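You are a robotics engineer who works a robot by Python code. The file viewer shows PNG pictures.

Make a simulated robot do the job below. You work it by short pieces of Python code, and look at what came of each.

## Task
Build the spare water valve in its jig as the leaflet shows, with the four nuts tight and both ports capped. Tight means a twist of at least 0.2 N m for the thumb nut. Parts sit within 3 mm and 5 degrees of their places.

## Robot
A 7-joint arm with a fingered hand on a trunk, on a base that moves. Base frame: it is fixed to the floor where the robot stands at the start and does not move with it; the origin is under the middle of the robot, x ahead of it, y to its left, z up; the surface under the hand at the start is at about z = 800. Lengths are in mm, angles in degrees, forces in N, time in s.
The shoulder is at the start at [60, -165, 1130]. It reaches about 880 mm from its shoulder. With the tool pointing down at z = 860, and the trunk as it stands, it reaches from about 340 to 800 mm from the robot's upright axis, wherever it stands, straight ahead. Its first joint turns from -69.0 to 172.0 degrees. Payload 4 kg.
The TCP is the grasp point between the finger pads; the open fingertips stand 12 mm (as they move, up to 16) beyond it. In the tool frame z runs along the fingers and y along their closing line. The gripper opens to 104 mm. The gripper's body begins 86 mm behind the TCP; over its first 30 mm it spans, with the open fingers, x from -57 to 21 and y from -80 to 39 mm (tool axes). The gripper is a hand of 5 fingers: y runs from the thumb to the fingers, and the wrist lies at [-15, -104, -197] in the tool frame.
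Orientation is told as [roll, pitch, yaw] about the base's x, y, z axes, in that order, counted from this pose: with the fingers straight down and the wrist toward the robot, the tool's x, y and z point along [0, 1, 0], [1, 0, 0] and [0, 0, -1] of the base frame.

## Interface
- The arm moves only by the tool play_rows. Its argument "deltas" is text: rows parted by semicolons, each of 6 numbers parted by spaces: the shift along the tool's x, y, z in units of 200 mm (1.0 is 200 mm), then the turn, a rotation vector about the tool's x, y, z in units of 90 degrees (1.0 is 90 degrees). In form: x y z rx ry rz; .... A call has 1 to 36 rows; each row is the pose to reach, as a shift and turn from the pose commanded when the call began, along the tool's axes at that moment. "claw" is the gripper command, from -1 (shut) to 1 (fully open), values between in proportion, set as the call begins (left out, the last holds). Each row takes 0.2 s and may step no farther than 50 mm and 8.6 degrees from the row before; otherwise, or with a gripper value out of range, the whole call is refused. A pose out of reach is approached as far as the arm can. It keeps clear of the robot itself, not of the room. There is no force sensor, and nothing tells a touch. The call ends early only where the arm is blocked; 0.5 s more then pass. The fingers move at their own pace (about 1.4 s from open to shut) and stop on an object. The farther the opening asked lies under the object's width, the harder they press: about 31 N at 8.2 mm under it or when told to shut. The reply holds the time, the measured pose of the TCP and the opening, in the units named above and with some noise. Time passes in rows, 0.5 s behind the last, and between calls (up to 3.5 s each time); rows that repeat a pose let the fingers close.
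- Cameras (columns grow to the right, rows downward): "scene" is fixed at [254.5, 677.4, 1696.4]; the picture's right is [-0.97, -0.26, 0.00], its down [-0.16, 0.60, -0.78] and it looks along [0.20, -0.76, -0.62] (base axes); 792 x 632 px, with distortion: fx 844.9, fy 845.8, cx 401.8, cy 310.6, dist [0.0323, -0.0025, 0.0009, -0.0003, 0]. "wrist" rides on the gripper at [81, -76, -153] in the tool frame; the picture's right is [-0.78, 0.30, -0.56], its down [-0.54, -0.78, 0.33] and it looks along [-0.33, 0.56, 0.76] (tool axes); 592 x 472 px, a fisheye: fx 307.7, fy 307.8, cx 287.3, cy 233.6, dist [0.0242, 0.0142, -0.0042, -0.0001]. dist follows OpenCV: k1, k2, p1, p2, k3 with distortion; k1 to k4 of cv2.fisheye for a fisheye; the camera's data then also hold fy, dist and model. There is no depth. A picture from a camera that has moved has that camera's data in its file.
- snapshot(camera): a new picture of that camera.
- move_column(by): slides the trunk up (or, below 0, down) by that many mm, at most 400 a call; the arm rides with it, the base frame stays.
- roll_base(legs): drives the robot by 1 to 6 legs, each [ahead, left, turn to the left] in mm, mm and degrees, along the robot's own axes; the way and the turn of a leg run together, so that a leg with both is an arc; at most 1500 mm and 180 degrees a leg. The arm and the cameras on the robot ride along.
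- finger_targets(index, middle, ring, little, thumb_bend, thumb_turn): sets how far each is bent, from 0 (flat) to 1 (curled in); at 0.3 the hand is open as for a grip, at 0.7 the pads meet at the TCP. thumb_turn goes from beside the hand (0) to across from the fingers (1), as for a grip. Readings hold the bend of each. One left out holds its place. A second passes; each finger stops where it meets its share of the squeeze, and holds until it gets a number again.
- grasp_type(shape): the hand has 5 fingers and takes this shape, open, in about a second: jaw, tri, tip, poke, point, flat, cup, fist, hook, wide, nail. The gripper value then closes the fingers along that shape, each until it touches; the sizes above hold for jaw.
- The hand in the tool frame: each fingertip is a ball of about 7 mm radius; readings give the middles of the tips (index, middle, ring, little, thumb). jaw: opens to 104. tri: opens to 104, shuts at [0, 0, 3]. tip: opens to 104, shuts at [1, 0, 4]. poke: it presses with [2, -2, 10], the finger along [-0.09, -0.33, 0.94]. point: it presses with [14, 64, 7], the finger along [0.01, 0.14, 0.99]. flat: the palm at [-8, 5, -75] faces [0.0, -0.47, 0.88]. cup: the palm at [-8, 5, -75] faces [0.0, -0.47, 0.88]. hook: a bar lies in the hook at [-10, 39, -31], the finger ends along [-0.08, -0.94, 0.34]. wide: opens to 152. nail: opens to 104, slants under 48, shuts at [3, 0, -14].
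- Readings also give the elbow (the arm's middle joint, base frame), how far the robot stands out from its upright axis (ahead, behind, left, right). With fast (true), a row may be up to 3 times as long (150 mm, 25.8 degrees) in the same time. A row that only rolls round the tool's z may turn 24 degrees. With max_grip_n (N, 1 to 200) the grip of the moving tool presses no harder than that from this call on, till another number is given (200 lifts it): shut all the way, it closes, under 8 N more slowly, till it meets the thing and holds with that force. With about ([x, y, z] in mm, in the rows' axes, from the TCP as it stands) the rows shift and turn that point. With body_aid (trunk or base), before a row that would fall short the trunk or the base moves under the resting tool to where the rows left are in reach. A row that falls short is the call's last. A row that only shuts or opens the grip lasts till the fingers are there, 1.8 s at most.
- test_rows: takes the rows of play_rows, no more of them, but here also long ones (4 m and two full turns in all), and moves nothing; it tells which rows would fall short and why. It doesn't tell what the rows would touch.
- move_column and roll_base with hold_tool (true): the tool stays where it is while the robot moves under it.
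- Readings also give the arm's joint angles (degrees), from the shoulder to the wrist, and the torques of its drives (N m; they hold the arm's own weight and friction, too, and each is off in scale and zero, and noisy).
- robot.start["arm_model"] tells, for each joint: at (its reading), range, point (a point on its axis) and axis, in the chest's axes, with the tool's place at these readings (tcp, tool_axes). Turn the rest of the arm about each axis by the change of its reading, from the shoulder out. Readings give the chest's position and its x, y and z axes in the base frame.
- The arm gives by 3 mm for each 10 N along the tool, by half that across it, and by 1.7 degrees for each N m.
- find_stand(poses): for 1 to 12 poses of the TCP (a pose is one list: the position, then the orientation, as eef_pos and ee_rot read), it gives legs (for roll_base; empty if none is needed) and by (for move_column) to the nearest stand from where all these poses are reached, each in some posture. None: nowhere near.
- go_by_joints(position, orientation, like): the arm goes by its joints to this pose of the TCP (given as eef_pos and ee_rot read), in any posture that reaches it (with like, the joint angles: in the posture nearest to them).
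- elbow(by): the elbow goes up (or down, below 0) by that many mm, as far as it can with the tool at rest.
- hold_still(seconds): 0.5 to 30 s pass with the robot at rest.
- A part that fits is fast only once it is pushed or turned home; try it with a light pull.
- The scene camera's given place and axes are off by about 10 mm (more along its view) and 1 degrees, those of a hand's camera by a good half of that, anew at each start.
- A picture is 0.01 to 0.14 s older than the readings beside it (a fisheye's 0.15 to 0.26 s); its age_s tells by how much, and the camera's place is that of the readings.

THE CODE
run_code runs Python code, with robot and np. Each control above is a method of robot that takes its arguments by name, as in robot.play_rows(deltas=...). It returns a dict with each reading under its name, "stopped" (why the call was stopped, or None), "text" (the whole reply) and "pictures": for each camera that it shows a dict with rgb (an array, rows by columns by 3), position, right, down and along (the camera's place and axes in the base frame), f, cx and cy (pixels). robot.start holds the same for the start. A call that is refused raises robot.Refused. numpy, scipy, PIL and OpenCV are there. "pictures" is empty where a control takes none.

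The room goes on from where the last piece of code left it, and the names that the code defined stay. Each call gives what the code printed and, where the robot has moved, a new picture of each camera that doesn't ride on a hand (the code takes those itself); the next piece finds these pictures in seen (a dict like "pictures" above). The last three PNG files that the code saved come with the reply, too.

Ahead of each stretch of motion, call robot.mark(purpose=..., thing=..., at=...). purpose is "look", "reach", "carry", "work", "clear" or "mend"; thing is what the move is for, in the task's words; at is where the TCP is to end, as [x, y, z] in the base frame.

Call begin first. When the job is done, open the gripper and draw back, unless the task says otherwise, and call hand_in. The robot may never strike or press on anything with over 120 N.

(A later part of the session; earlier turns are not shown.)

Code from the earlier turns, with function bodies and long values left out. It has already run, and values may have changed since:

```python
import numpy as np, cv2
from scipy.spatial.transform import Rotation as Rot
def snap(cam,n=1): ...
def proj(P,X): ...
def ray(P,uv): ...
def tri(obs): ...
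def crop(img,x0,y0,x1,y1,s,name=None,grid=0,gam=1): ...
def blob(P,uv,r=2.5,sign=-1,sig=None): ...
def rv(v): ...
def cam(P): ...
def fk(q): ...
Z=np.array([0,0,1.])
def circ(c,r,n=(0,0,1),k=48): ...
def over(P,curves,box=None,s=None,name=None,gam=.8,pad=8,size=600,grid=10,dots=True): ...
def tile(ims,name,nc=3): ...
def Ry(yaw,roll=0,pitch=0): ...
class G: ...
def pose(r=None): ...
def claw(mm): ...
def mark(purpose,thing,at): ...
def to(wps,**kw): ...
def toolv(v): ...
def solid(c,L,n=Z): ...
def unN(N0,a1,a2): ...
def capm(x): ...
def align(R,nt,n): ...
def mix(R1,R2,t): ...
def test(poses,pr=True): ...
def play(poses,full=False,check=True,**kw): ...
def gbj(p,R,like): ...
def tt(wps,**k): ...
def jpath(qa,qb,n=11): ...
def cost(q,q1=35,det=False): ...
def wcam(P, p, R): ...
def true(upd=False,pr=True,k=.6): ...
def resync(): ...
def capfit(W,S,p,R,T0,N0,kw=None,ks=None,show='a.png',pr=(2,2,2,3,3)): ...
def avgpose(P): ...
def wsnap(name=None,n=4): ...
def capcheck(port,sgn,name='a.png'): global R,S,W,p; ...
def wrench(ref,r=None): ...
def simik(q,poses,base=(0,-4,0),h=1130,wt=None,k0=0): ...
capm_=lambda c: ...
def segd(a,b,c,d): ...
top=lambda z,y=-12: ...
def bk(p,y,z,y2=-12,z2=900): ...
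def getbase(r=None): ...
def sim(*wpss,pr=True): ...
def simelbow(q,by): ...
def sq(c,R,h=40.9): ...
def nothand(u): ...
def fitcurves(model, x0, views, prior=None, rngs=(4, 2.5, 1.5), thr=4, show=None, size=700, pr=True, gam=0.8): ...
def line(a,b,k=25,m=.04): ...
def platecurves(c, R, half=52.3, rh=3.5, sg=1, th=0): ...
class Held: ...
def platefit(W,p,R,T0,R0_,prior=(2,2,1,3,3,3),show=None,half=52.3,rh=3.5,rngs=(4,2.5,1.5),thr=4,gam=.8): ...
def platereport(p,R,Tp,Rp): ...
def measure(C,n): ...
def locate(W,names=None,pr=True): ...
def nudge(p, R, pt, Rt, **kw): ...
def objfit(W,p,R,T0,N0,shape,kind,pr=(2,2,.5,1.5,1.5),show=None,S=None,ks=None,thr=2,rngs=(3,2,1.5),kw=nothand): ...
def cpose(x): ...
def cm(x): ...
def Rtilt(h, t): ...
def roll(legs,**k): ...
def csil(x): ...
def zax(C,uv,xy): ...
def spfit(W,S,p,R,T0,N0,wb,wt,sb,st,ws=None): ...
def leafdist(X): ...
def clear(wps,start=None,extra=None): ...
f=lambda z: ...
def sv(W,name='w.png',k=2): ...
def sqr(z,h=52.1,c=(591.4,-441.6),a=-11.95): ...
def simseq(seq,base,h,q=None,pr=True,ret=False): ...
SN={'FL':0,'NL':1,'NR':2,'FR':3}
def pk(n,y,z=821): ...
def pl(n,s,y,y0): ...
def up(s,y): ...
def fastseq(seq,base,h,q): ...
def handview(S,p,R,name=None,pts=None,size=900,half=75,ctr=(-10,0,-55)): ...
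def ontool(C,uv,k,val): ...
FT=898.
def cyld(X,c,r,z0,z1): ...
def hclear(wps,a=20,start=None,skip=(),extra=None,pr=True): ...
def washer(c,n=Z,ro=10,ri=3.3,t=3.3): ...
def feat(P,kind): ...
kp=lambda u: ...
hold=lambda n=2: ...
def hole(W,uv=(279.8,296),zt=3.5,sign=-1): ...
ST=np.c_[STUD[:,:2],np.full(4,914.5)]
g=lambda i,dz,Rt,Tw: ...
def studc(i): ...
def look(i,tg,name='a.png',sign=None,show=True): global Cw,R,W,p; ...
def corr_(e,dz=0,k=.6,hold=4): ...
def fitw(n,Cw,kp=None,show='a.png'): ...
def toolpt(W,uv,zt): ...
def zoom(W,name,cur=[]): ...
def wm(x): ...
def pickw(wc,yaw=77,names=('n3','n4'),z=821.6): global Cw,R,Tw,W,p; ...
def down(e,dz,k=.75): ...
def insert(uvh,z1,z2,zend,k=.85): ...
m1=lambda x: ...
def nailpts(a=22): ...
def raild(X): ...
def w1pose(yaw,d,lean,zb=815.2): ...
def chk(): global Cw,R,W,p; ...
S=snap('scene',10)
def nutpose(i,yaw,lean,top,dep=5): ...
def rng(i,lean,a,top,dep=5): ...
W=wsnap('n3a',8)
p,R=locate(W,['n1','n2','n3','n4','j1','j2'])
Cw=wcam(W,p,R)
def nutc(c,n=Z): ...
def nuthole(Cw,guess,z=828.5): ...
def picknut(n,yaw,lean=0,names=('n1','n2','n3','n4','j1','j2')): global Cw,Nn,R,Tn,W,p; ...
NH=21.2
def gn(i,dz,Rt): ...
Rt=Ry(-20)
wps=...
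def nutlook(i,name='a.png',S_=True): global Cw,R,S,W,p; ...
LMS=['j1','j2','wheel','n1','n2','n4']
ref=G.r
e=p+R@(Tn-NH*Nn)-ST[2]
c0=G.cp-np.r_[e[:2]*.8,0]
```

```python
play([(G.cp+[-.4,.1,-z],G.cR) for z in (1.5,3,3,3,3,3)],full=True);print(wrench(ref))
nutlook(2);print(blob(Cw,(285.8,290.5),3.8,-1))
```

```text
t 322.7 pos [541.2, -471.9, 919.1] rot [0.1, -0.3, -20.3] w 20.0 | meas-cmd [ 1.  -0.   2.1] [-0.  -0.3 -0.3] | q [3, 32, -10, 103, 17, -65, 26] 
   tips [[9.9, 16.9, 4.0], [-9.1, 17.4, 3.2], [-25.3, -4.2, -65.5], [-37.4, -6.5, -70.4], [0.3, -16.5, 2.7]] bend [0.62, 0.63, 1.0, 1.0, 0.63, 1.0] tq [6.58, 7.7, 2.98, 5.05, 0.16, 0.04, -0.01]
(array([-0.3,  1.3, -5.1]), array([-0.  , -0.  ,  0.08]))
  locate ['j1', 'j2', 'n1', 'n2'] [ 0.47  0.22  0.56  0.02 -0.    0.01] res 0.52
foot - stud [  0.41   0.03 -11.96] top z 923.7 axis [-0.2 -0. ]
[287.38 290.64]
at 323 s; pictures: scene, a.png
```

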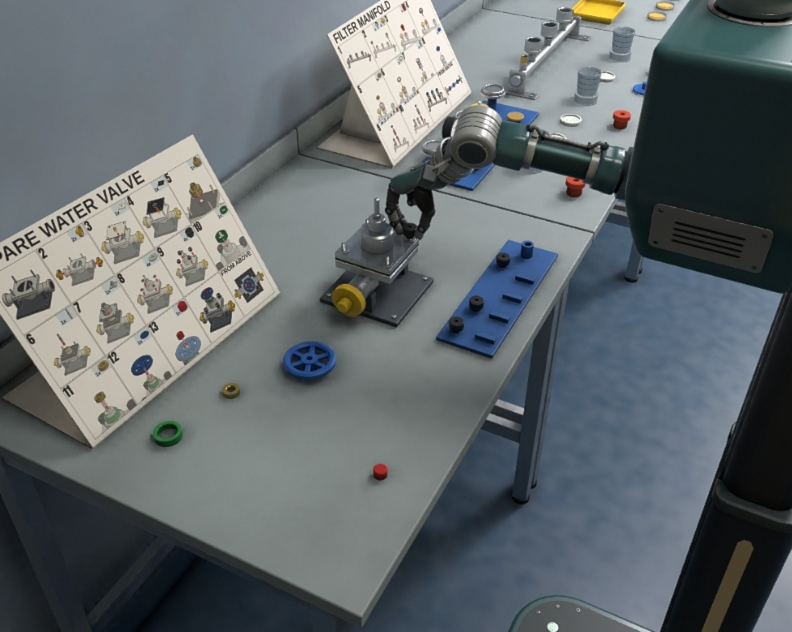

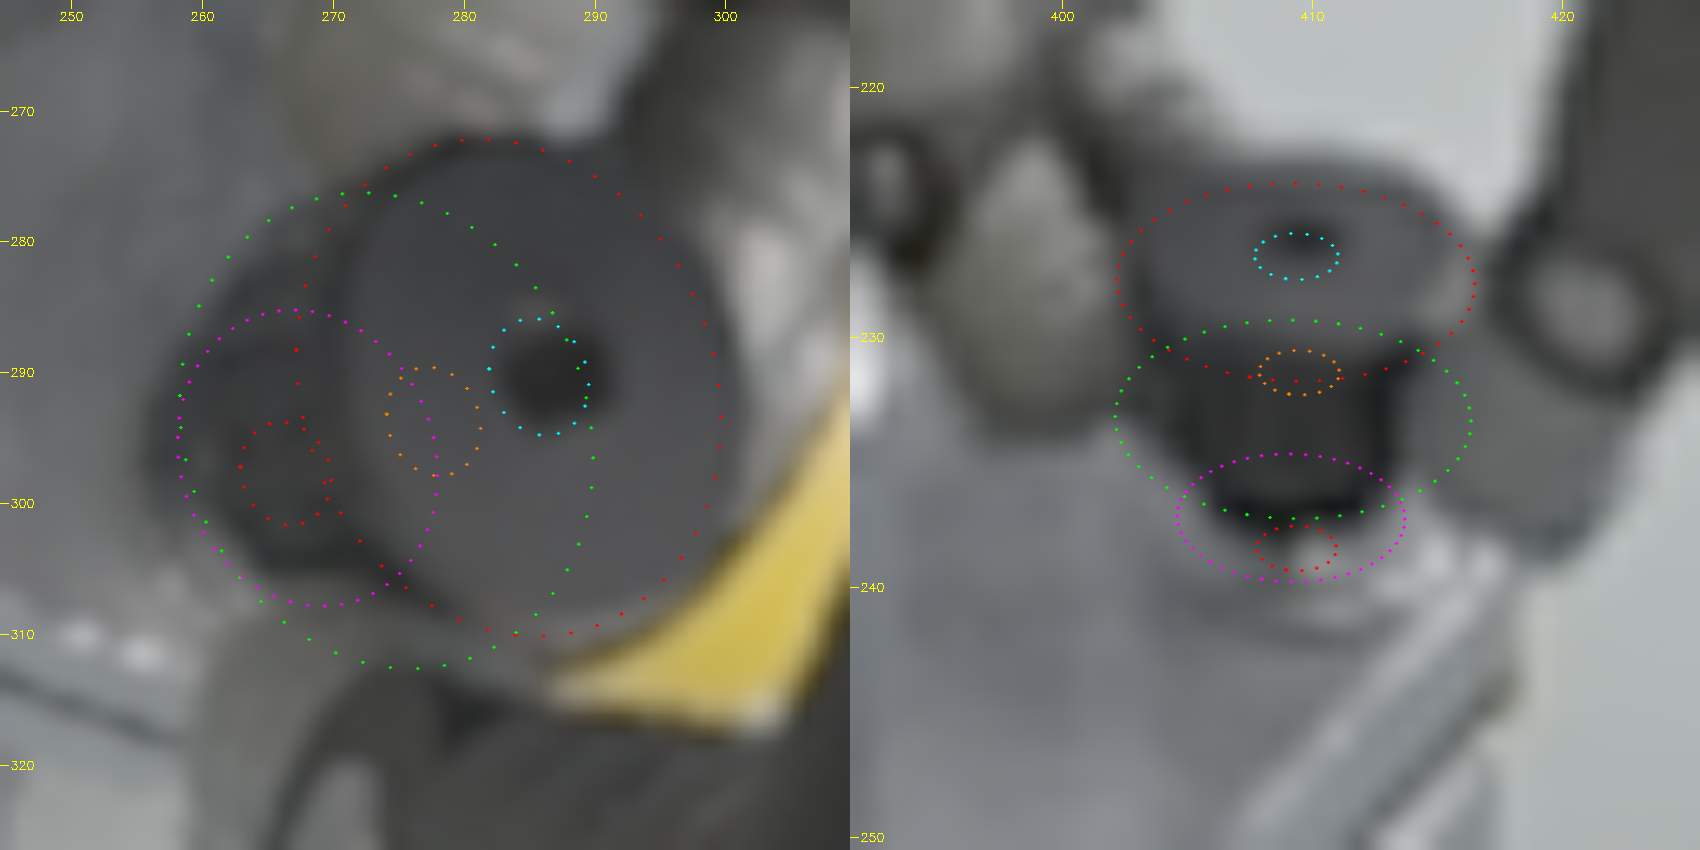

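```python
mark('work','thumb nut',[543,-473,917])
def turnps(ang,Tax,dz=0,w=12,start=None):
    c,Rc=start or (G.cp,G.cR);A=c+Rc@Tax;n=int(np.ceil(abs(ang)/w+.9));sp=np.ones(n);sp[0]=.6;sp[-1]=.5;t=np.cumsum(sp)/sp.sum()
    return [(A+[0,0,dz*s]-rv([0,0,ang*s])@Rc@Tax,rv([0,0,ang*s])@Rc) for s in t]
Tax=R.T@(np.r_[ST[2][:2],p[2]-3]-p);print(Tax)
ps=turnps(-84,Tax,-.3,w=8.3);sim(ps[::3]+ps[-1:]);hclear([(a+p-G.cp,b) for a,b in ps],a=17.3,skip=('NR',))
ref2=G.r
play(ps+ps[-1:]*2,full=True);print(wrench(ref))
def nutstate(i,show=True):
    global W,p,R,Cw,S
    W=wsnap(None,6);p,R=locate(W,LMS+['j4'],False);Cw=wcam(W,p,R);S=snap('scene',6);Cs=cam(S)
    u=blob(Cw,proj(Cw,np.r_[ST[i][:2],NT[i]])[0],3.8,-1);X,e=tri([(Cw,u),(dict(Cw,position=np.r_[ST[i][:2],1200.],right=np.r_[1.,0,0],down=np.r_[0,-1.,0],along=-Z),(Cw['cx'],Cw['cy']))])
    us=blob(Cs,proj(Cs,np.r_[ST[i][:2],NT[i]])[0],1.5,-1);d=ray(Cs,us)[0];t=((ST[i][:2]-Cs['position'][:2])@d[:2])/(d[:2]@d[:2]);zs=(Cs['position']+t*d)[2]
    print('nut top wrist %.1f (miss %.1f) scene %.1f'%(X[2],2*e[0],zs),'axis in tool',np.round(R.T@(np.r_[ST[i][:2],X[2]]-p),1),'tcp',np.round(p,1));NT[i]=X[2]
    if show:
        c=np.r_[ST[i][:2],NT[i]];A=over(Cw,nutc(c),box=(215,235,335,355),size=800,gam=.55)
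        B=over(Cs,nutc(c),box=(int(us[0])-25,int(us[1])-22,int(us[0])+25,int(us[1])+28),size=800,gam=.55);tile([A,B],'a.png')
NT=[924.8]*4
nutstate(2)
```

```text
[-0.48  1.94  3.01]
  0      [18, 2, -2, 85, -35, -104, 85] margin j6 11  elbz 1048 sp 151 elb [242, -315, 1058]
  clearance [(np.float64(5.5), 'dome', 'ix', [541, -472, 918]), (np.float64(8.6), 'dome2', 'th', [544, -471, 919]), (np.float64(13.8), 'neck', 'ix', [541, -472, 918])]
t 325.6 pos [541.5, -471.0, 918.4] rot [0.4, -0.1, -103.9] w 21.7 | meas-cmd [-1.3  0.2  1.7] [-0.2 -0.4  0.1] | q [19, 7, -8, 86, -29, -106, 90] 
   tips [[9.0, 16.8, 3.0], [-9.1, 17.4, 3.2], [-25.3, -4.2, -65.5], [-37.4, -6.5, -70.4], [1.1, -16.6, 2.3]] bend [0.63, 0.63, 1.0, 1.0, 0.63, 1.0] tq [11.18, 0.84, 0.86, 5.78, -0.26, -0.21, -0.07]
(array([-2.1,  6.5,  5.2]), array([-0.32,  0.13, -0.04]))
nut top wrist 926.3 (miss 0.2) scene 930.2 axis in tool [ 0.4  1.9 -7.4] tcp [ 543.1 -471.3  918.8]
at 326 s; pictures: scene, a.png
```

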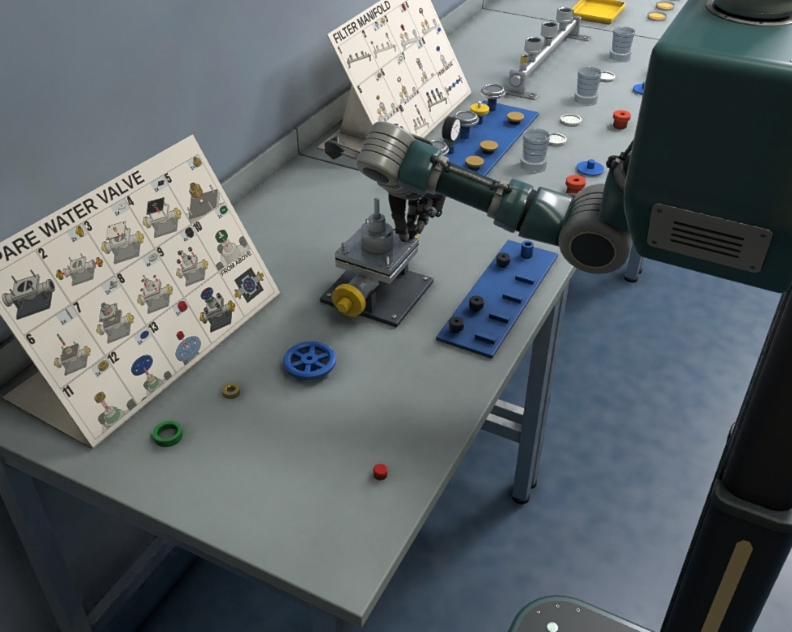

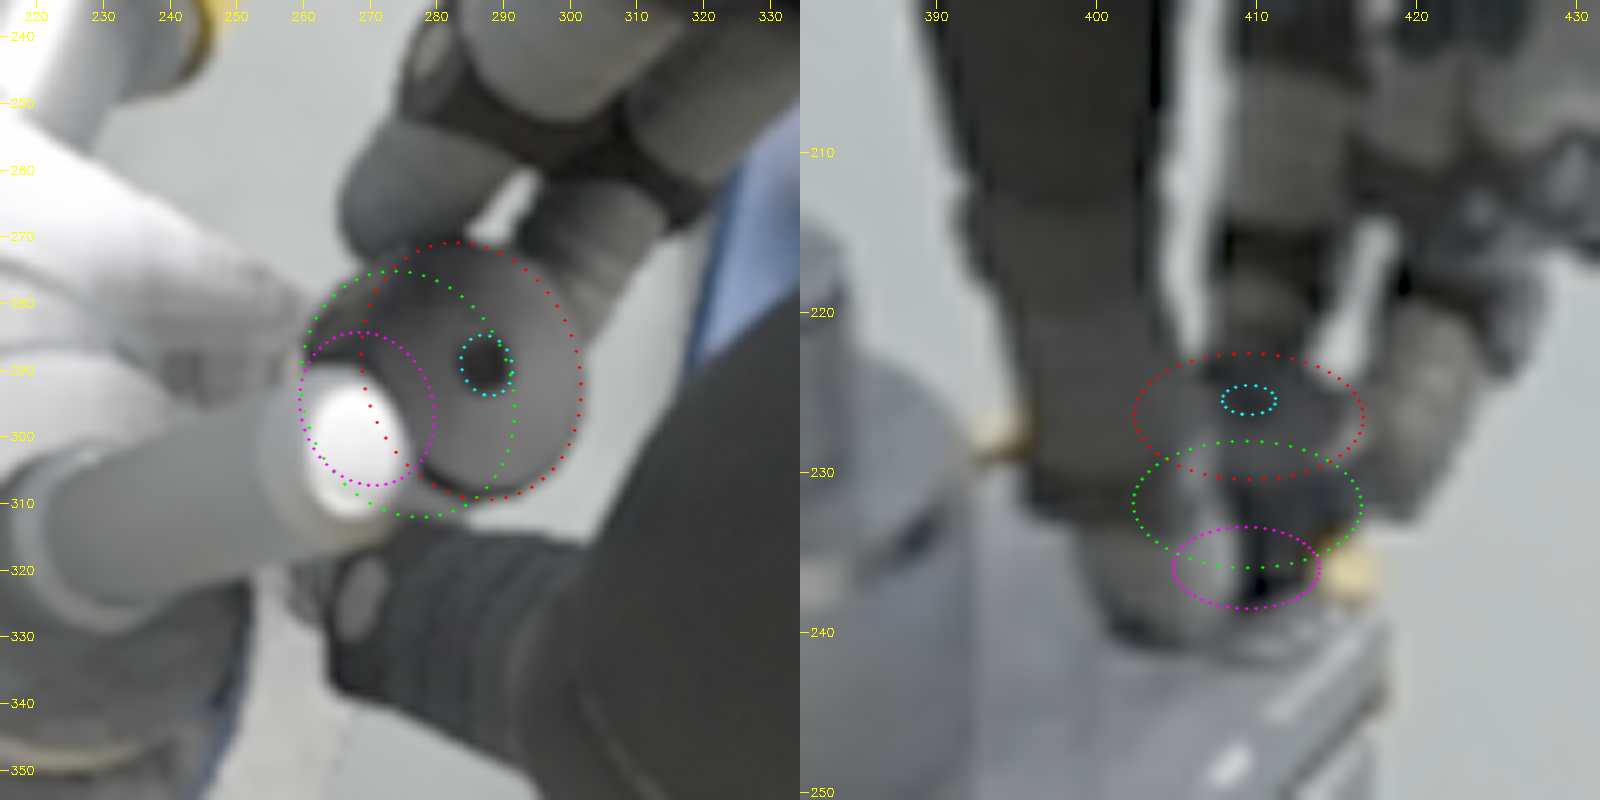

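```python
OFF=np.array([.4,-.2,-.4]);TAX=np.array([-.1,.9,3.4])
def npose(i,yaw,zg,lean=0):
    Rt=Ry(yaw)@rv([0,lean,0]);return np.r_[ST[i][:2],zg]-Rt@TAX-OFF,Rt
def arc(i,y0,y1,z0,z1,lean=0,w=14):
    n=int(np.ceil(abs(y1-y0)/w+.9));sp=np.ones(n);sp[0]=.6;sp[-1]=.5;t=np.cumsum(sp)/sp.sum()
    return [npose(i,y0+(y1-y0)*s,z0+(z1-z0)*s,lean) for s in t]
def back(i,y1,y0,zg,lean=0,op=28,hold=0):
    z0=(G.cp+OFF+G.cR@TAX)[2];ps=arc(i,y1,y0,z0,zg,lean,w=16)
    hclear([(a+OFF,b) for a,b in ps],a=op/2+7.3,start=(G.cp+OFF,G.cR),skip=list(SN)+['n1','n2','n3','n4'],pr=False)
    return play([(G.cp,G.cR)]+ps+ps[-1:]*hold,claw=claw(op),max_grip_n=20,fast=True,check=False)
def stroke(i,y0,y1,zg,lean=0,f=12,dz=1.0,w=13,hold=0,cl=14):
    ps=arc(i,y0,y1,zg,zg-dz,lean,w)
    return play([(G.cp,G.cR)]*2+ps+ps[-1:]*hold,claw=claw(cl),max_grip_n=f,fast=True,check=False,full=True)
print(hclear([(a+OFF,b) for a,b in arc(2,-104,-14,918.5,918.5)],a=21.3,start=npose(2,-104,918.5),skip=list(SN)))
back(2,-104,-14,918.5,hold=3);nutstate(2)
```

```text
clearance [(np.float64(2.2), 'dome', 'ix', [542, -473, 922]), (np.float64(4.7), 'dome2', 'ix', [542, -473, 922]), (np.float64(9.4), 'neck', 'ix', [542, -473, 922])]
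(np.float64(2.2), 'dome', 'ix', [542, -473, 922])
t 328.4 pos [542.2, -473.5, 921.9] rot [0.0, -0.3, -14.0] w 29.4 | meas-cmd [ 0.5 -0.9 -0.4] [-0.1 -0.3 -0. ] | q [4, 40, -16, 103, 24, -60, 26] 
nut top wrist 925.1 (miss 0.6) scene 928.7 axis in tool [ 0.1  1.1 -2.6] tcp [ 541.9 -473.   922.5]
at 328 s; pictures: scene, a.png
```

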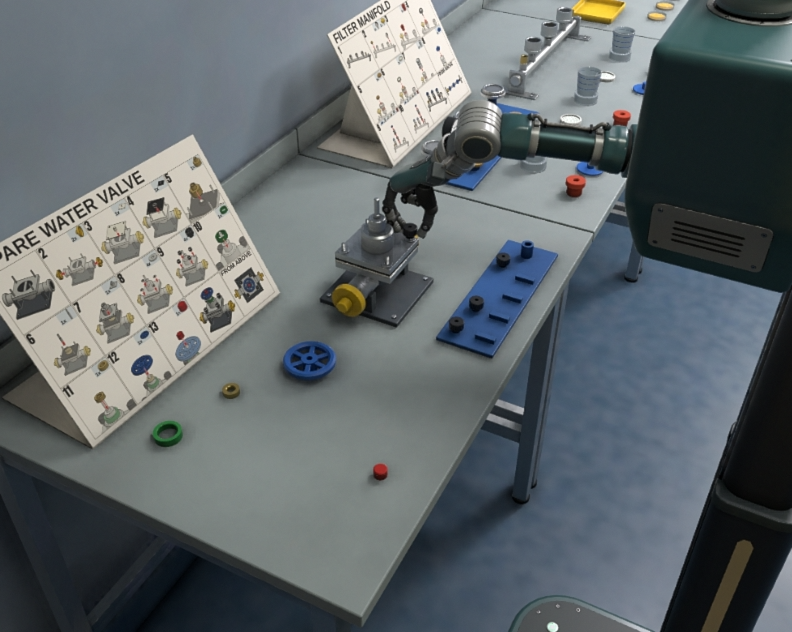

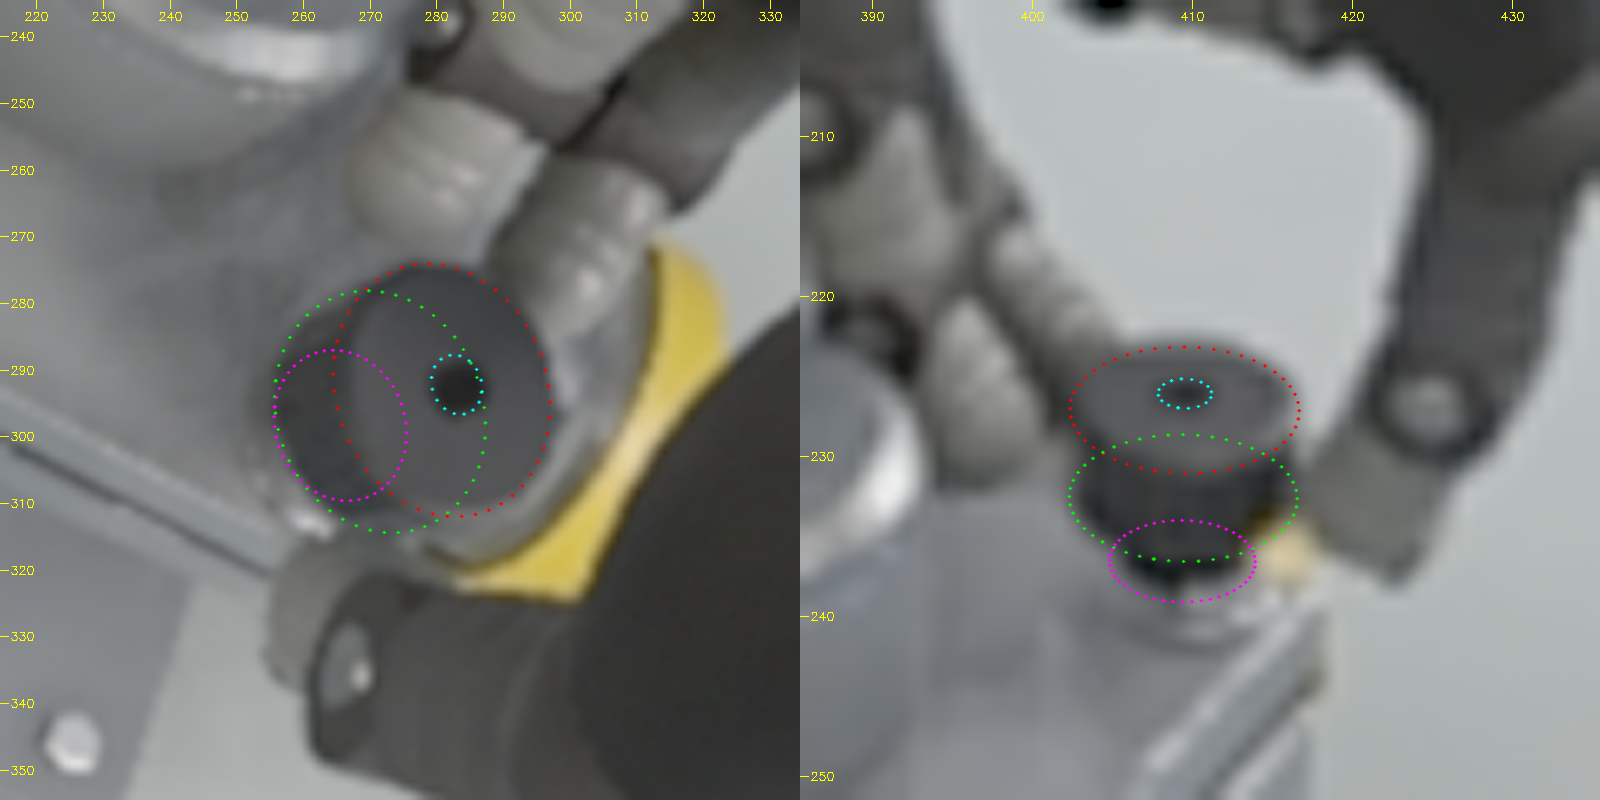

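```python
def nutz(S,i,z0=None):
    Cs=cam(S);u=proj(Cs,np.r_[ST[i][:2],z0 or NT[i]])[0];f=cv2.GaussianBlur(S['rgb'].mean(2),(0,0),.7);x0,y0=int(round(u[0])),int(round(u[1]))
    w=f[y0-1:y0+2,x0-1:x0+2];j,k=np.unravel_index(w.argmin(),w.shape);y0+=j-1;x0+=k-1
    n=f[y0-1:y0+2,x0-1:x0+2];us=np.array([x0+.5*(n[1,0]-n[1,2])/(n[1,0]+n[1,2]-2*n[1,1]),y0+.5*(n[0,1]-n[2,1])/(n[0,1]+n[2,1]-2*n[1,1])])
    d=ray(Cs,us)[0];t=((ST[i][:2]-Cs['position'][:2])@d[:2])/(d[:2]@d[:2]);return round((Cs['position']+t*d)[2],2),np.round(us,2)
print(nutz(S,2))
for k in range(2):
    stroke(2,-14,-104,918.3,f=12,dz=1.5)
    back(2,-104,-14,918.3,hold=1)
    S=snap('scene',8);print('   ',nutz(S,2))
nutstate(2)
```

```text
(np.float64(925.07), array([409.62, 226.11]))
t 331.2 pos [542.4, -472.8, 921.1] rot [0.2, -0.1, -104.1] w 18.1 | meas-cmd [-0.5 -0.7  0.5] [-0.1 -0.2 -0.1] | q [19, 7, -8, 86, -29, -107, 90] 
   tips [[9.4, 16.2, 4.3], [-7.4, 15.2, 3.9], [-24.5, -5.2, -64.6], [-37.6, -5.8, -69.9], [-0.6, -16.3, 1.9]] bend [0.64, 0.64, 1.0, 1.0, 0.63, 1.0] tq [10.21, 1.87, 1.2, 6.05, -0.24, 0.2, 0.04]
t 334.0 pos [541.3, -472.6, 919.7] rot [0.1, -0.1, -13.9] w 28.8 | meas-cmd [-0.4  0.  -2.4] [ 0.1 -0.1  0.1] | q [5, 40, -16, 103, 24, -60, 26] 
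    (np.float64(924.85), array([409.52, 226.22]))
t 336.9 pos [542.7, -472.8, 919.9] rot [0.1, 0.2, -103.9] w 19.6 | meas-cmd [-0.2 -0.7 -0.7] [ 0.2 -0.1  0.1] | q [19, 6, -7, 86, -30, -107, 89] 
   tips [[9.8, 16.8, 4.3], [-8.7, 15.8, 4.2], [-24.9, -3.8, -65.9], [-37.2, -6.4, -71.8], [0.7, -16.2, 2.1]] bend [0.64, 0.63, 1.0, 1.0, 0.62, 1.0] tq [10.86, 2.31, 1.11, 6.88, -0.5, -0.52, -0.03]
t 339.7 pos [542.2, -471.8, 922.5] rot [0.1, -0.4, -14.3] w 28.8 | meas-cmd [0.5 0.8 0.4] [-0.  -0.4 -0.3] | q [4, 39, -15, 103, 23, -60, 26] 
    (np.float64(924.58), array([409.57, 226.36]))
nut top wrist 925.1 (miss 0.7) scene 928.0 axis in tool [ 0.3  1.  -3.1] tcp [ 542.  -473.2  922. ]
at 340 s; pictures: scene, a.png
```

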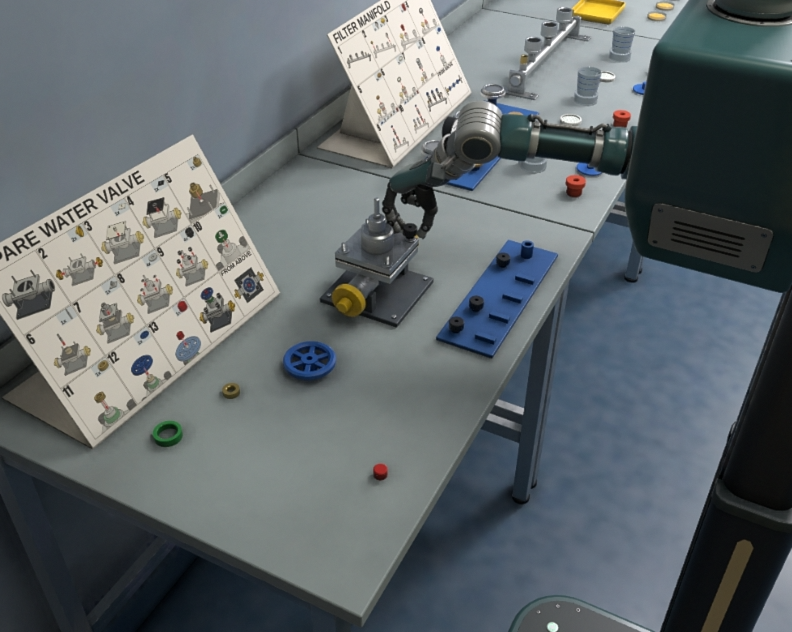

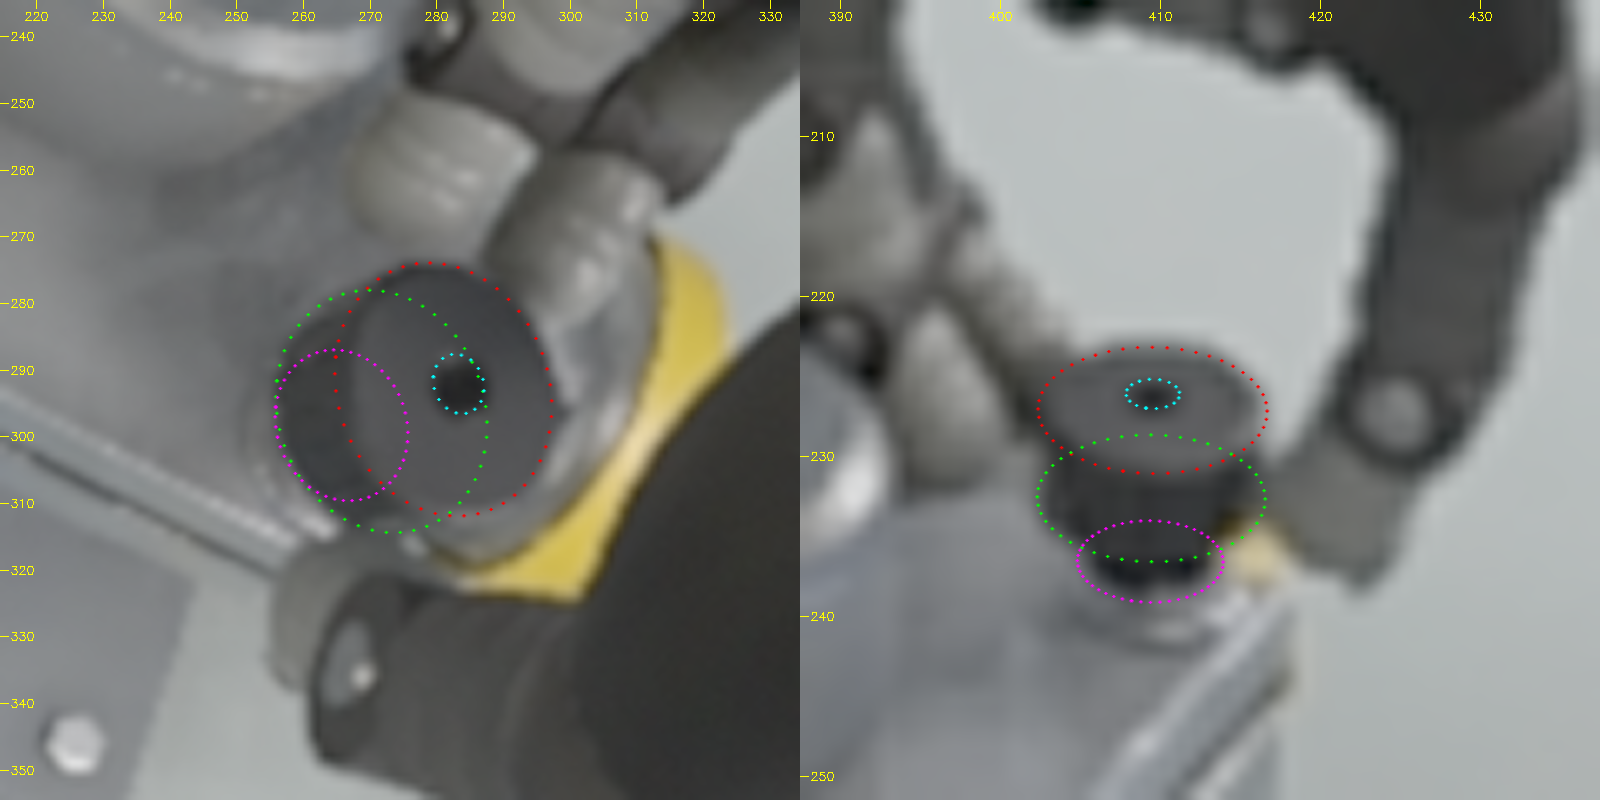

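```python
import io,contextlib
def quiet(fn,*a,**k):
    b=io.StringIO()
    try:
        with contextlib.redirect_stdout(b): return fn(*a,**k)
    except Exception:
        print(b.getvalue());raise
def srep(r):
    p_,R_=pose(r);e=np.degrees(Rot.from_matrix(R_@G.cR.T).as_rotvec());t=np.array(r['fingertips'])
    return 't %.0f w %.1f e %s rot %s tq %s tips %s'%(r['time_s'],r['gripper_width'],np.round(p_-G.cp,1),np.round(e,1),r['joint torques'][4:],np.round(t[[0,1,4],:2],0).astype(int).tolist())
zt_=924.6
for k in range(6):
    zg=zt_-6.4
    r=quiet(stroke,2,-13,-104,zg,f=14,dz=.8,w=14);print(k,srep(r))
    if abs(r['joint torques'][6])>.14: break
    quiet(back,2,-104,-13,zg-.25)
    S=snap('scene',6);z_=nutz(S,2,zt_);print('   ',z_);zt_=z_[0]
```

```text
0 t 342 w 18.2 e [ 0.  -0.4 -0.1] rot [ 0.1 -0.5 -0. ] tq [-0.16, -0.32, -0.02] tips [[10, 16], [-8, 16], [0, -17]]
    (np.float64(924.4), array([409.56, 226.45]))
1 t 348 w 17.7 e [ 1.3 -0.1 -1.2] rot [-0.1  0.  -0.3] tq [-0.24, -0.26, -0.11] tips [[9, 15], [-9, 15], [0, -17]]
    (np.float64(924.05), array([409.43, 226.62]))
2 t 354 w 18.2 e [ 0.5  0.2 -0.2] rot [-0.2 -0.  -0.4] tq [-0.62, -0.24, -0.01] tips [[10, 15], [-8, 15], [-1, -16]]
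    (np.float64(923.74), array([409.5 , 226.78]))
3 t 360 w 18.5 e [ 0.6  1.  -0.8] rot [ 0.1 -0.3 -0.1] tq [-0.5, -0.12, -0.09] tips [[9, 16], [-9, 17], [1, -15]]
    (np.float64(923.64), array([409.5 , 226.83]))
4 t 366 w 17.4 e [-0.1  1.2  0.4] rot [-0.1 -0.1  0. ] tq [-0.3, -0.17, -0.07] tips [[8, 16], [-9, 17], [0, -15]]
    (np.float64(923.51), array([409.48, 226.89]))
5 t 372 w 19.9 e [-0.1  1.4  0.3] rot [ 0.  -0.2 -0. ] tq [-0.82, -0.19, -0.01] tips [[9, 16], [-9, 16], [0, -16]]
    (np.float64(923.28), array([409.4 , 227.01]))
at 375 s; pictures: scene
```

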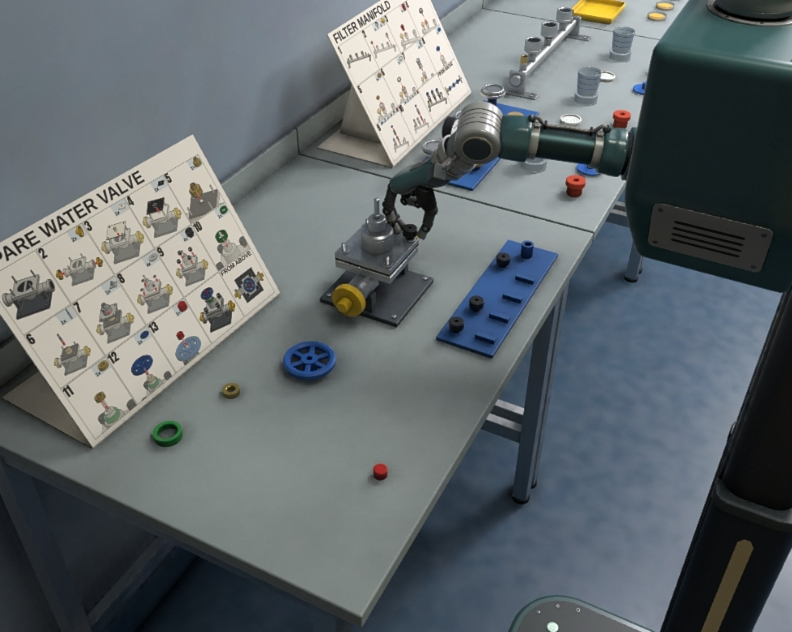

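```python
for k in range(7):
    zg=zt_-6.4
    r=quiet(stroke,2,-13,-104,zg,f=14,dz=.8,w=14);print(k,srep(r))
    if r['joint torques'][6]>.07: break
    quiet(back,2,-104,-13,zg-.25)
    S=snap('scene',6);z_=nutz(S,2,zt_);print('   ',z_)
    if k>1 and z_[0]>zt_-.04 and zt_>zp_-.08: break
    zp_,zt_=zt_,z_[0]
nutstate(2)
```

```text
0 t 377 w 19.2 e [ 0.1 -0.6 -0.1] rot [ 0.  -0.4 -0. ] tq [-0.48, -0.55, -0.08] tips [[9, 16], [-9, 15], [-1, -16]]
    (np.float64(923.12), array([409.57, 227.09]))
1 t 383 w 17.5 e [ 0.8 -1.2 -2. ] rot [-0.3 -0.2 -0.2] tq [-0.12, -0.13, -0.01] tips [[9, 15], [-9, 16], [0, -16]]
    (np.float64(922.74), array([409.3 , 227.28]))
2 t 389 w 17.9 e [ 1.5 -1.4 -0.8] rot [ 0.2 -0.1 -0.2] tq [-0.8, -0.58, -0.04] tips [[9, 15], [-10, 16], [0, -15]]
    (np.float64(922.63), array([409.44, 227.34]))
3 t 395 w 18.9 e [ 0.8  0.7 -0.9] rot [-0.1 -0.1  0. ] tq [-0.7, 0.03, 0.02] tips [[8, 15], [-9, 16], [-1, -16]]
    (np.float64(922.28), array([409.38, 227.51]))
4 t 401 w 18.2 e [-0.2  0.2  0.1] rot [-0.  -0.2 -0.2] tq [-0.18, 0.1, 0.07] tips [[9, 15], [-9, 16], [1, -16]]
    (np.float64(922.09), array([409.33, 227.61]))
5 t 407 w 18.1 e [ 1.8 -0.6 -0.1] rot [-0.1 -0.5 -0.3] tq [-0.27, -0.29, 0.04] tips [[9, 15], [-9, 16], [-2, -16]]
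    (np.float64(921.78), array([409.32, 227.76]))
6 t 413 w 18.1 e [ 0.2 -0.8 -0.7] rot [-0.  -0.5 -0.1] tq [-0.18, -0.29, -0.06] tips [[9, 15], [-9, 15], [0, -16]]
    (np.float64(921.58), array([409.29, 227.86]))
nut top wrist 921.5 (miss 0.2) scene 924.9 axis in tool [-0.   0.8 -4.4] tcp [ 542.2 -472.9  917.1]
at 415 s; pictures: scene, a.png
```

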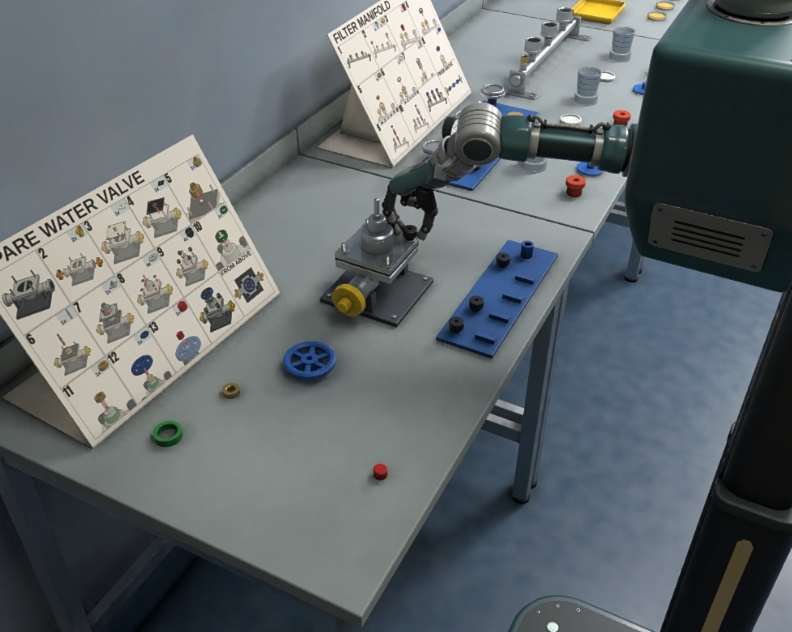

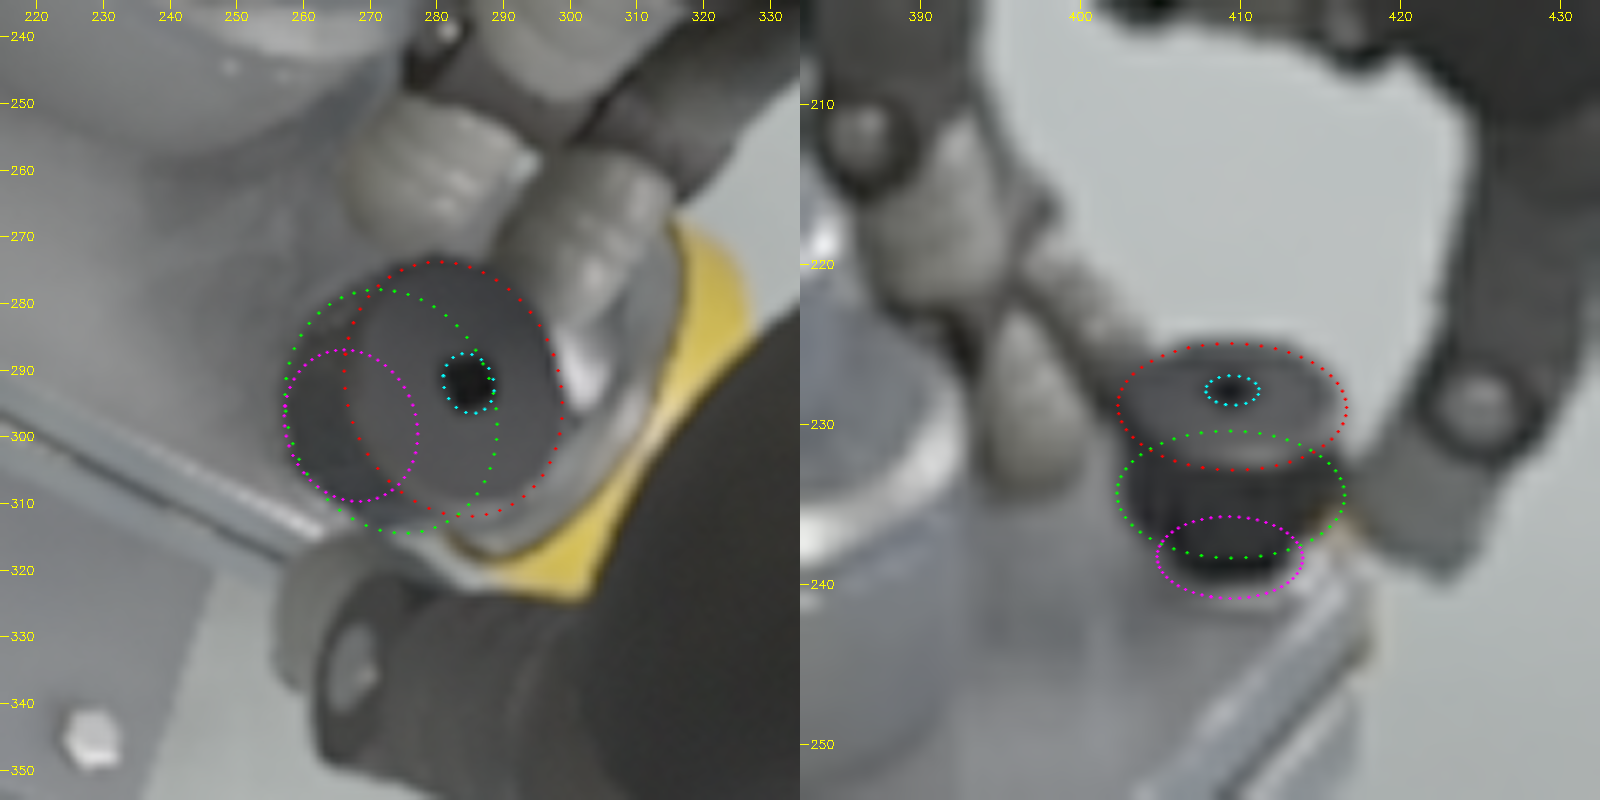

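```python
for k in range(6):
    zg=zt_-6.2
    r=quiet(stroke,2,-13,-104,zg,f=16,dz=.6,w=14);print(k,srep(r))
    if r['joint torques'][6]>.12: break
    quiet(back,2,-104,-13,zg-.2)
    S=snap('scene',8);z_=nutz(S,2,zt_);print('   ',z_)
    stop=z_[0]>zt_-.04 or z_[0]>zp_-.25
    zp_,zt_=zt_,z_[0]
    if stop: break
nutstate(2)
```

```text
0 t 419 w 18.2 e [ 1.2  0.2 -0.1] rot [-0.  -0.1 -0.2] tq [-0.72, -1.07, -0.03] tips [[10, 15], [-9, 17], [-2, -17]]
    (np.float64(921.51), array([409.29, 227.9 ]))
1 t 425 w 16.6 e [0.7 0.2 0.3] rot [ 0.  -0.3 -0.2] tq [-0.21, -1.09, -0.08] tips [[8, 15], [-9, 16], [1, -16]]
    (np.float64(921.44), array([409.39, 227.93]))
nut top wrist 922.5 (miss 1.0) scene 925.0 axis in tool [ 0.1  1.4 -5.1] tcp [ 541.6 -472.9  917.3]
at 427 s; pictures: scene, a.png
```

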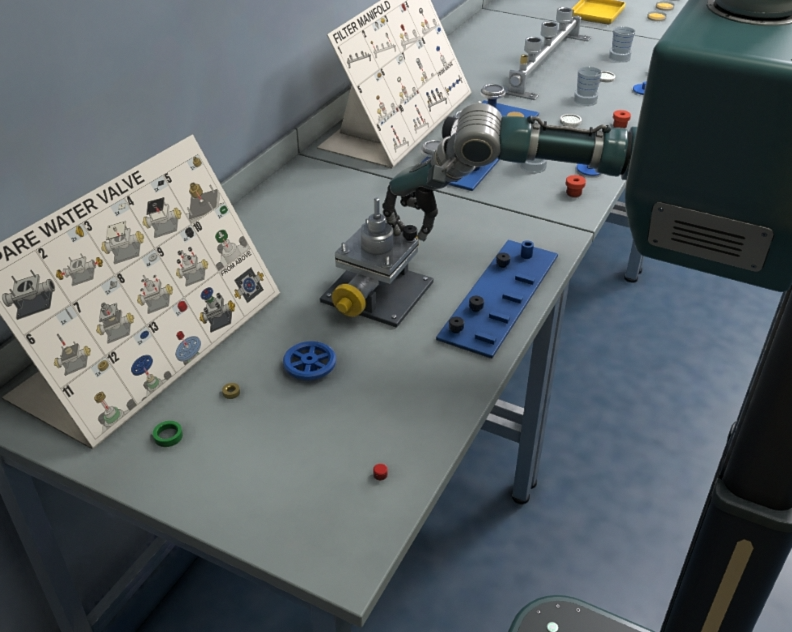

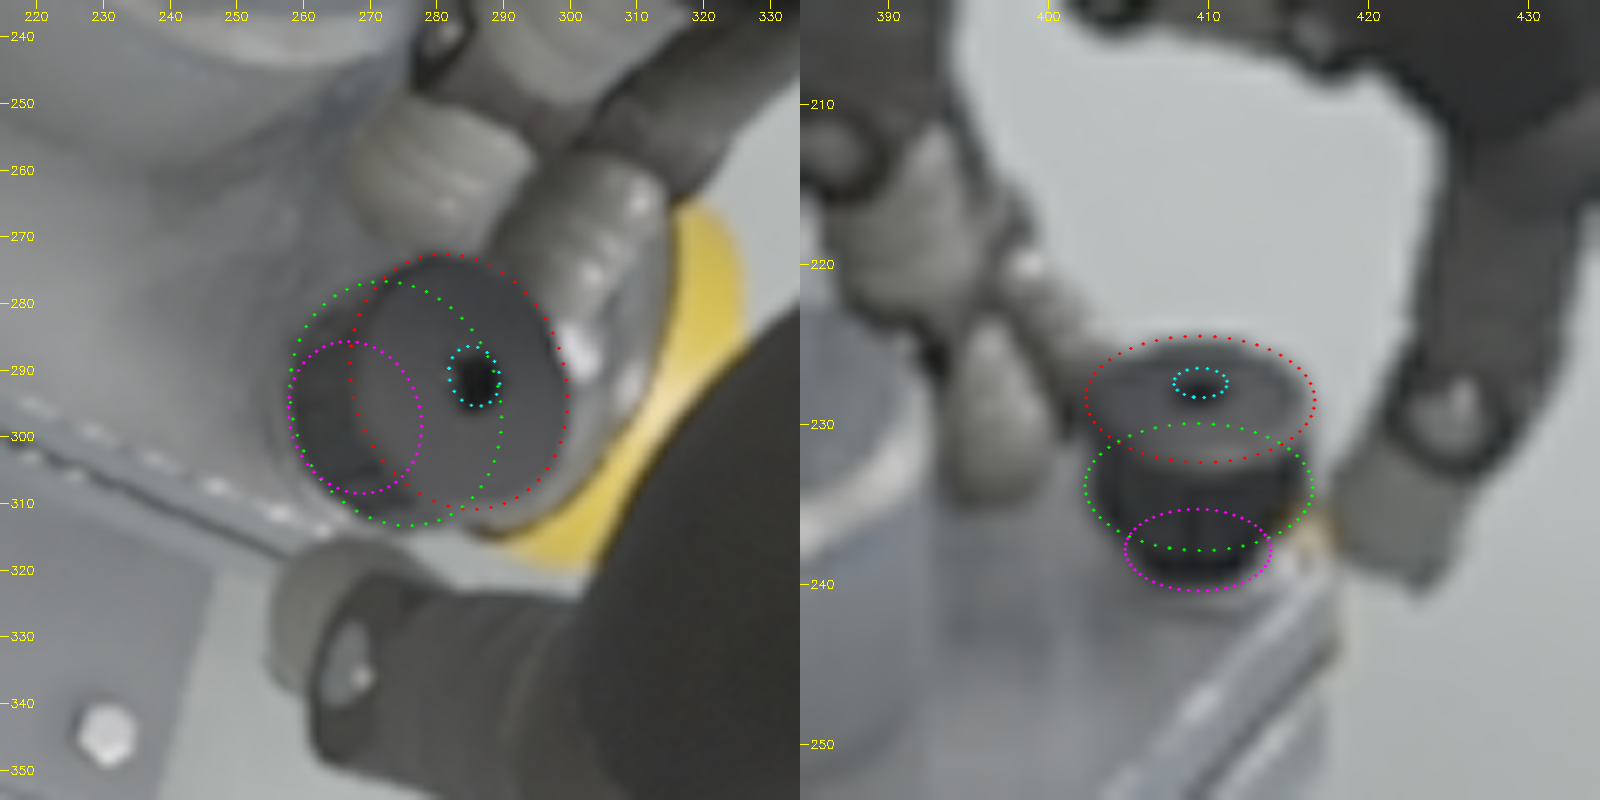

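```python
L=[r for r in G.log if r['time_s']>324 and r['ee_rot'][2]<-100]
t,Rr,pts,ax=fk(L[-1]['joint angles'])
for j in range(7): print(j+1,'axis in tool',np.round(Rr.T@ax[j],2),'lever for force (tool x,y,z) m',np.round(Rr.T@np.cross(ax[j],t-pts[j])/1000,3))
for r in L: print(r['time_s'],r['joint torques'],np.round(r['joint angles']).astype(int).tolist(),r['bend'])
```

```text
1 axis in tool [0.05 1.   0.  ] lever for force (tool x,y,z) m [ 0.46 -0.02 -0.45]
2 axis in tool [-0.95  0.04  0.31] lever for force (tool x,y,z) m [-0.01  0.57 -0.1 ]
3 axis in tool [0.31 0.09 0.95] lever for force (tool x,y,z) m [-0.04  0.28 -0.01]
4 axis in tool [ 0.13  0.98 -0.13] lever for force (tool x,y,z) m [ 0.15 -0.06 -0.31]
5 axis in tool [ 0.96 -0.16 -0.23] lever for force (tool x,y,z) m [-0.01 -0.19  0.1 ]
6 axis in tool [-0.01  0.8  -0.6 ] lever for force (tool x,y,z) m [ 0.22 -0.01 -0.01]
7 axis in tool [-0.   0.6  0.8] lever for force (tool x,y,z) m [ 0.04  0.01 -0.01]
325.6 [11.18, 0.84, 0.86, 5.78, -0.26, -0.21, -0.07] [19, 7, -8, 86, -29, -106, 90] [0.63, 0.63, 1.0, 1.0, 0.63, 1.0]
331.2 [10.21, 1.87, 1.2, 6.05, -0.24, 0.2, 0.04] [19, 7, -8, 86, -29, -107, 90] [0.64, 0.64, 1.0, 1.0, 0.63, 1.0]
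336.9 [10.86, 2.31, 1.11, 6.88, -0.5, -0.52, -0.03] [19, 6, -7, 86, -30, -107, 89] [0.64, 0.63, 1.0, 1.0, 0.62, 1.0]
342.5 [11.08, 0.69, 0.96, 6.13, -0.16, -0.32, -0.02] [19, 7, -8, 87, -29, -107, 89] [0.64, 0.63, 1.0, 1.0, 0.63, 1.0]
348.3 [11.73, 0.96, 0.6, 6.0, -0.24, -0.26, -0.11] [19, 7, -8, 86, -30, -107, 89] [0.64, 0.64, 1.0, 1.0, 0.63, 1.0]
354.2 [12.45, 1.65, 1.0, 6.6, -0.62, -0.24, -0.01] [19, 6, -7, 86, -31, -107, 89] [0.64, 0.64, 1.0, 1.0, 0.62, 1.0]
360.1 [11.74, 1.24, 0.41, 5.96, -0.5, -0.12, -0.09] [19, 6, -7, 86, -30, -106, 89] [0.64, 0.63, 1.0, 1.0, 0.64, 1.0]
365.5 [11.37, 1.19, 0.48, 5.89, -0.3, -0.17, -0.07] [19, 6, -7, 86, -30, -106, 89] [0.63, 0.63, 1.0, 1.0, 0.63, 1.0]
371.6 [12.31, 1.98, 0.8, 6.91, -0.82, -0.19, -0.01] [19, 6, -7, 86, -30, -106, 89] [0.64, 0.64, 1.0, 1.0, 0.63, 1.0]
377.4 [9.76, 1.63, 1.48, 6.22, -0.48, -0.55, -0.08] [19, 8, -9, 86, -28, -107, 91] [0.64, 0.64, 1.0, 1.0, 0.63, 1.0]
383.4 [10.85, 0.52, 1.15, 6.59, -0.12, -0.13, -0.01] [19, 8, -9, 86, -28, -107, 90] [0.64, 0.64, 1.0, 1.0, 0.63, 1.0]
389.1 [12.04, 2.32, 1.78, 6.52, -0.8, -0.58, -0.04] [19, 7, -8, 86, -28, -107, 90] [0.64, 0.63, 1.0, 1.0, 0.64, 1.0]
394.9 [11.98, 2.54, 1.71, 6.53, -0.7, 0.03, 0.02] [19, 7, -8, 86, -29, -107, 90] [0.64, 0.64, 1.0, 1.0, 0.63, 1.0]
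400.6 [11.57, 0.65, 1.52, 6.42, -0.18, 0.1, 0.07] [19, 7, -8, 86, -29, -107, 90] [0.64, 0.64, 1.0, 1.0, 0.63, 1.0]
406.8 [11.9, 1.46, 1.37, 5.86, -0.27, -0.29, 0.04] [19, 7, -8, 86, -29, -107, 90] [0.64, 0.64, 1.0, 1.0, 0.63, 1.0]
412.6 [11.46, 1.2, 0.94, 5.96, -0.18, -0.29, -0.06] [19, 7, -8, 86, -29, -106, 90] [0.64, 0.64, 1.0, 1.0, 0.63, 1.0]
418.6 [10.26, 1.78, 1.01, 5.66, -0.72, -1.07, -0.03] [19, 6, -7, 86, -30, -106, 89] [0.64, 0.63, 1.0, 1.0, 0.63, 1.0]
424.6 [10.53, 0.2, 0.47, 5.52, -0.21, -1.09, -0.08] [19, 6, -7, 86, -30, -106, 89] [0.63, 0.63, 1.0, 1.0, 0.63, 1.0]
at 427 s; pictures: none, as the robot has not moved
```

```python
def mz(r): q=r['joint torques'];return round((q[6]-.18*q[5]-.013)/.91,3)
zg=915.3
ps=arc(2,-13,-60,zg,zg-.3,0,9)
r=play([(G.cp,G.cR)]*3+ps,claw=claw(8),max_grip_n=30,fast=True,check=False,full=True);print(srep(r),mz(r))
W=wsnap(None,1);print(robot.snapshot(camera='wrist').keys())
crop(W['rgb'],245,245,325,335,9,'a.png',10,.55);
```

```text
t 430.5 pos [543.9, -470.3, 917.0] rot [0.4, -0.2, -59.7] w 14.2 | meas-cmd [ 1.7  1.8 -1.8] [ 0.  -0.4  0.3] | q [8, 20, -12, 101, -11, -85, 61] 
   tips [[9.1, 13.3, 2.7], [-7.2, 16.9, 3.8], [-25.5, -3.7, -66.2], [-37.6, -5.3, -70.7], [-6.8, -15.4, 2.5]] bend [0.66, 0.62, 1.0, 1.0, 0.63, 1.0] tq [9.93, 7.23, 4.99, 7.28, -1.66, -0.7, 0.11]
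t 430 w 14.2 e [ 1.7  1.8 -1.8] rot [ 0.  -0.4  0.3] tq [-1.66, -0.7, 0.11] tips [[9, 13], [-7, 17], [-7, -15]] 0.245
dict_keys(['stopped', 'text', 'taken', 'pictures'])
at 430 s; pictures: scene, a.png
```

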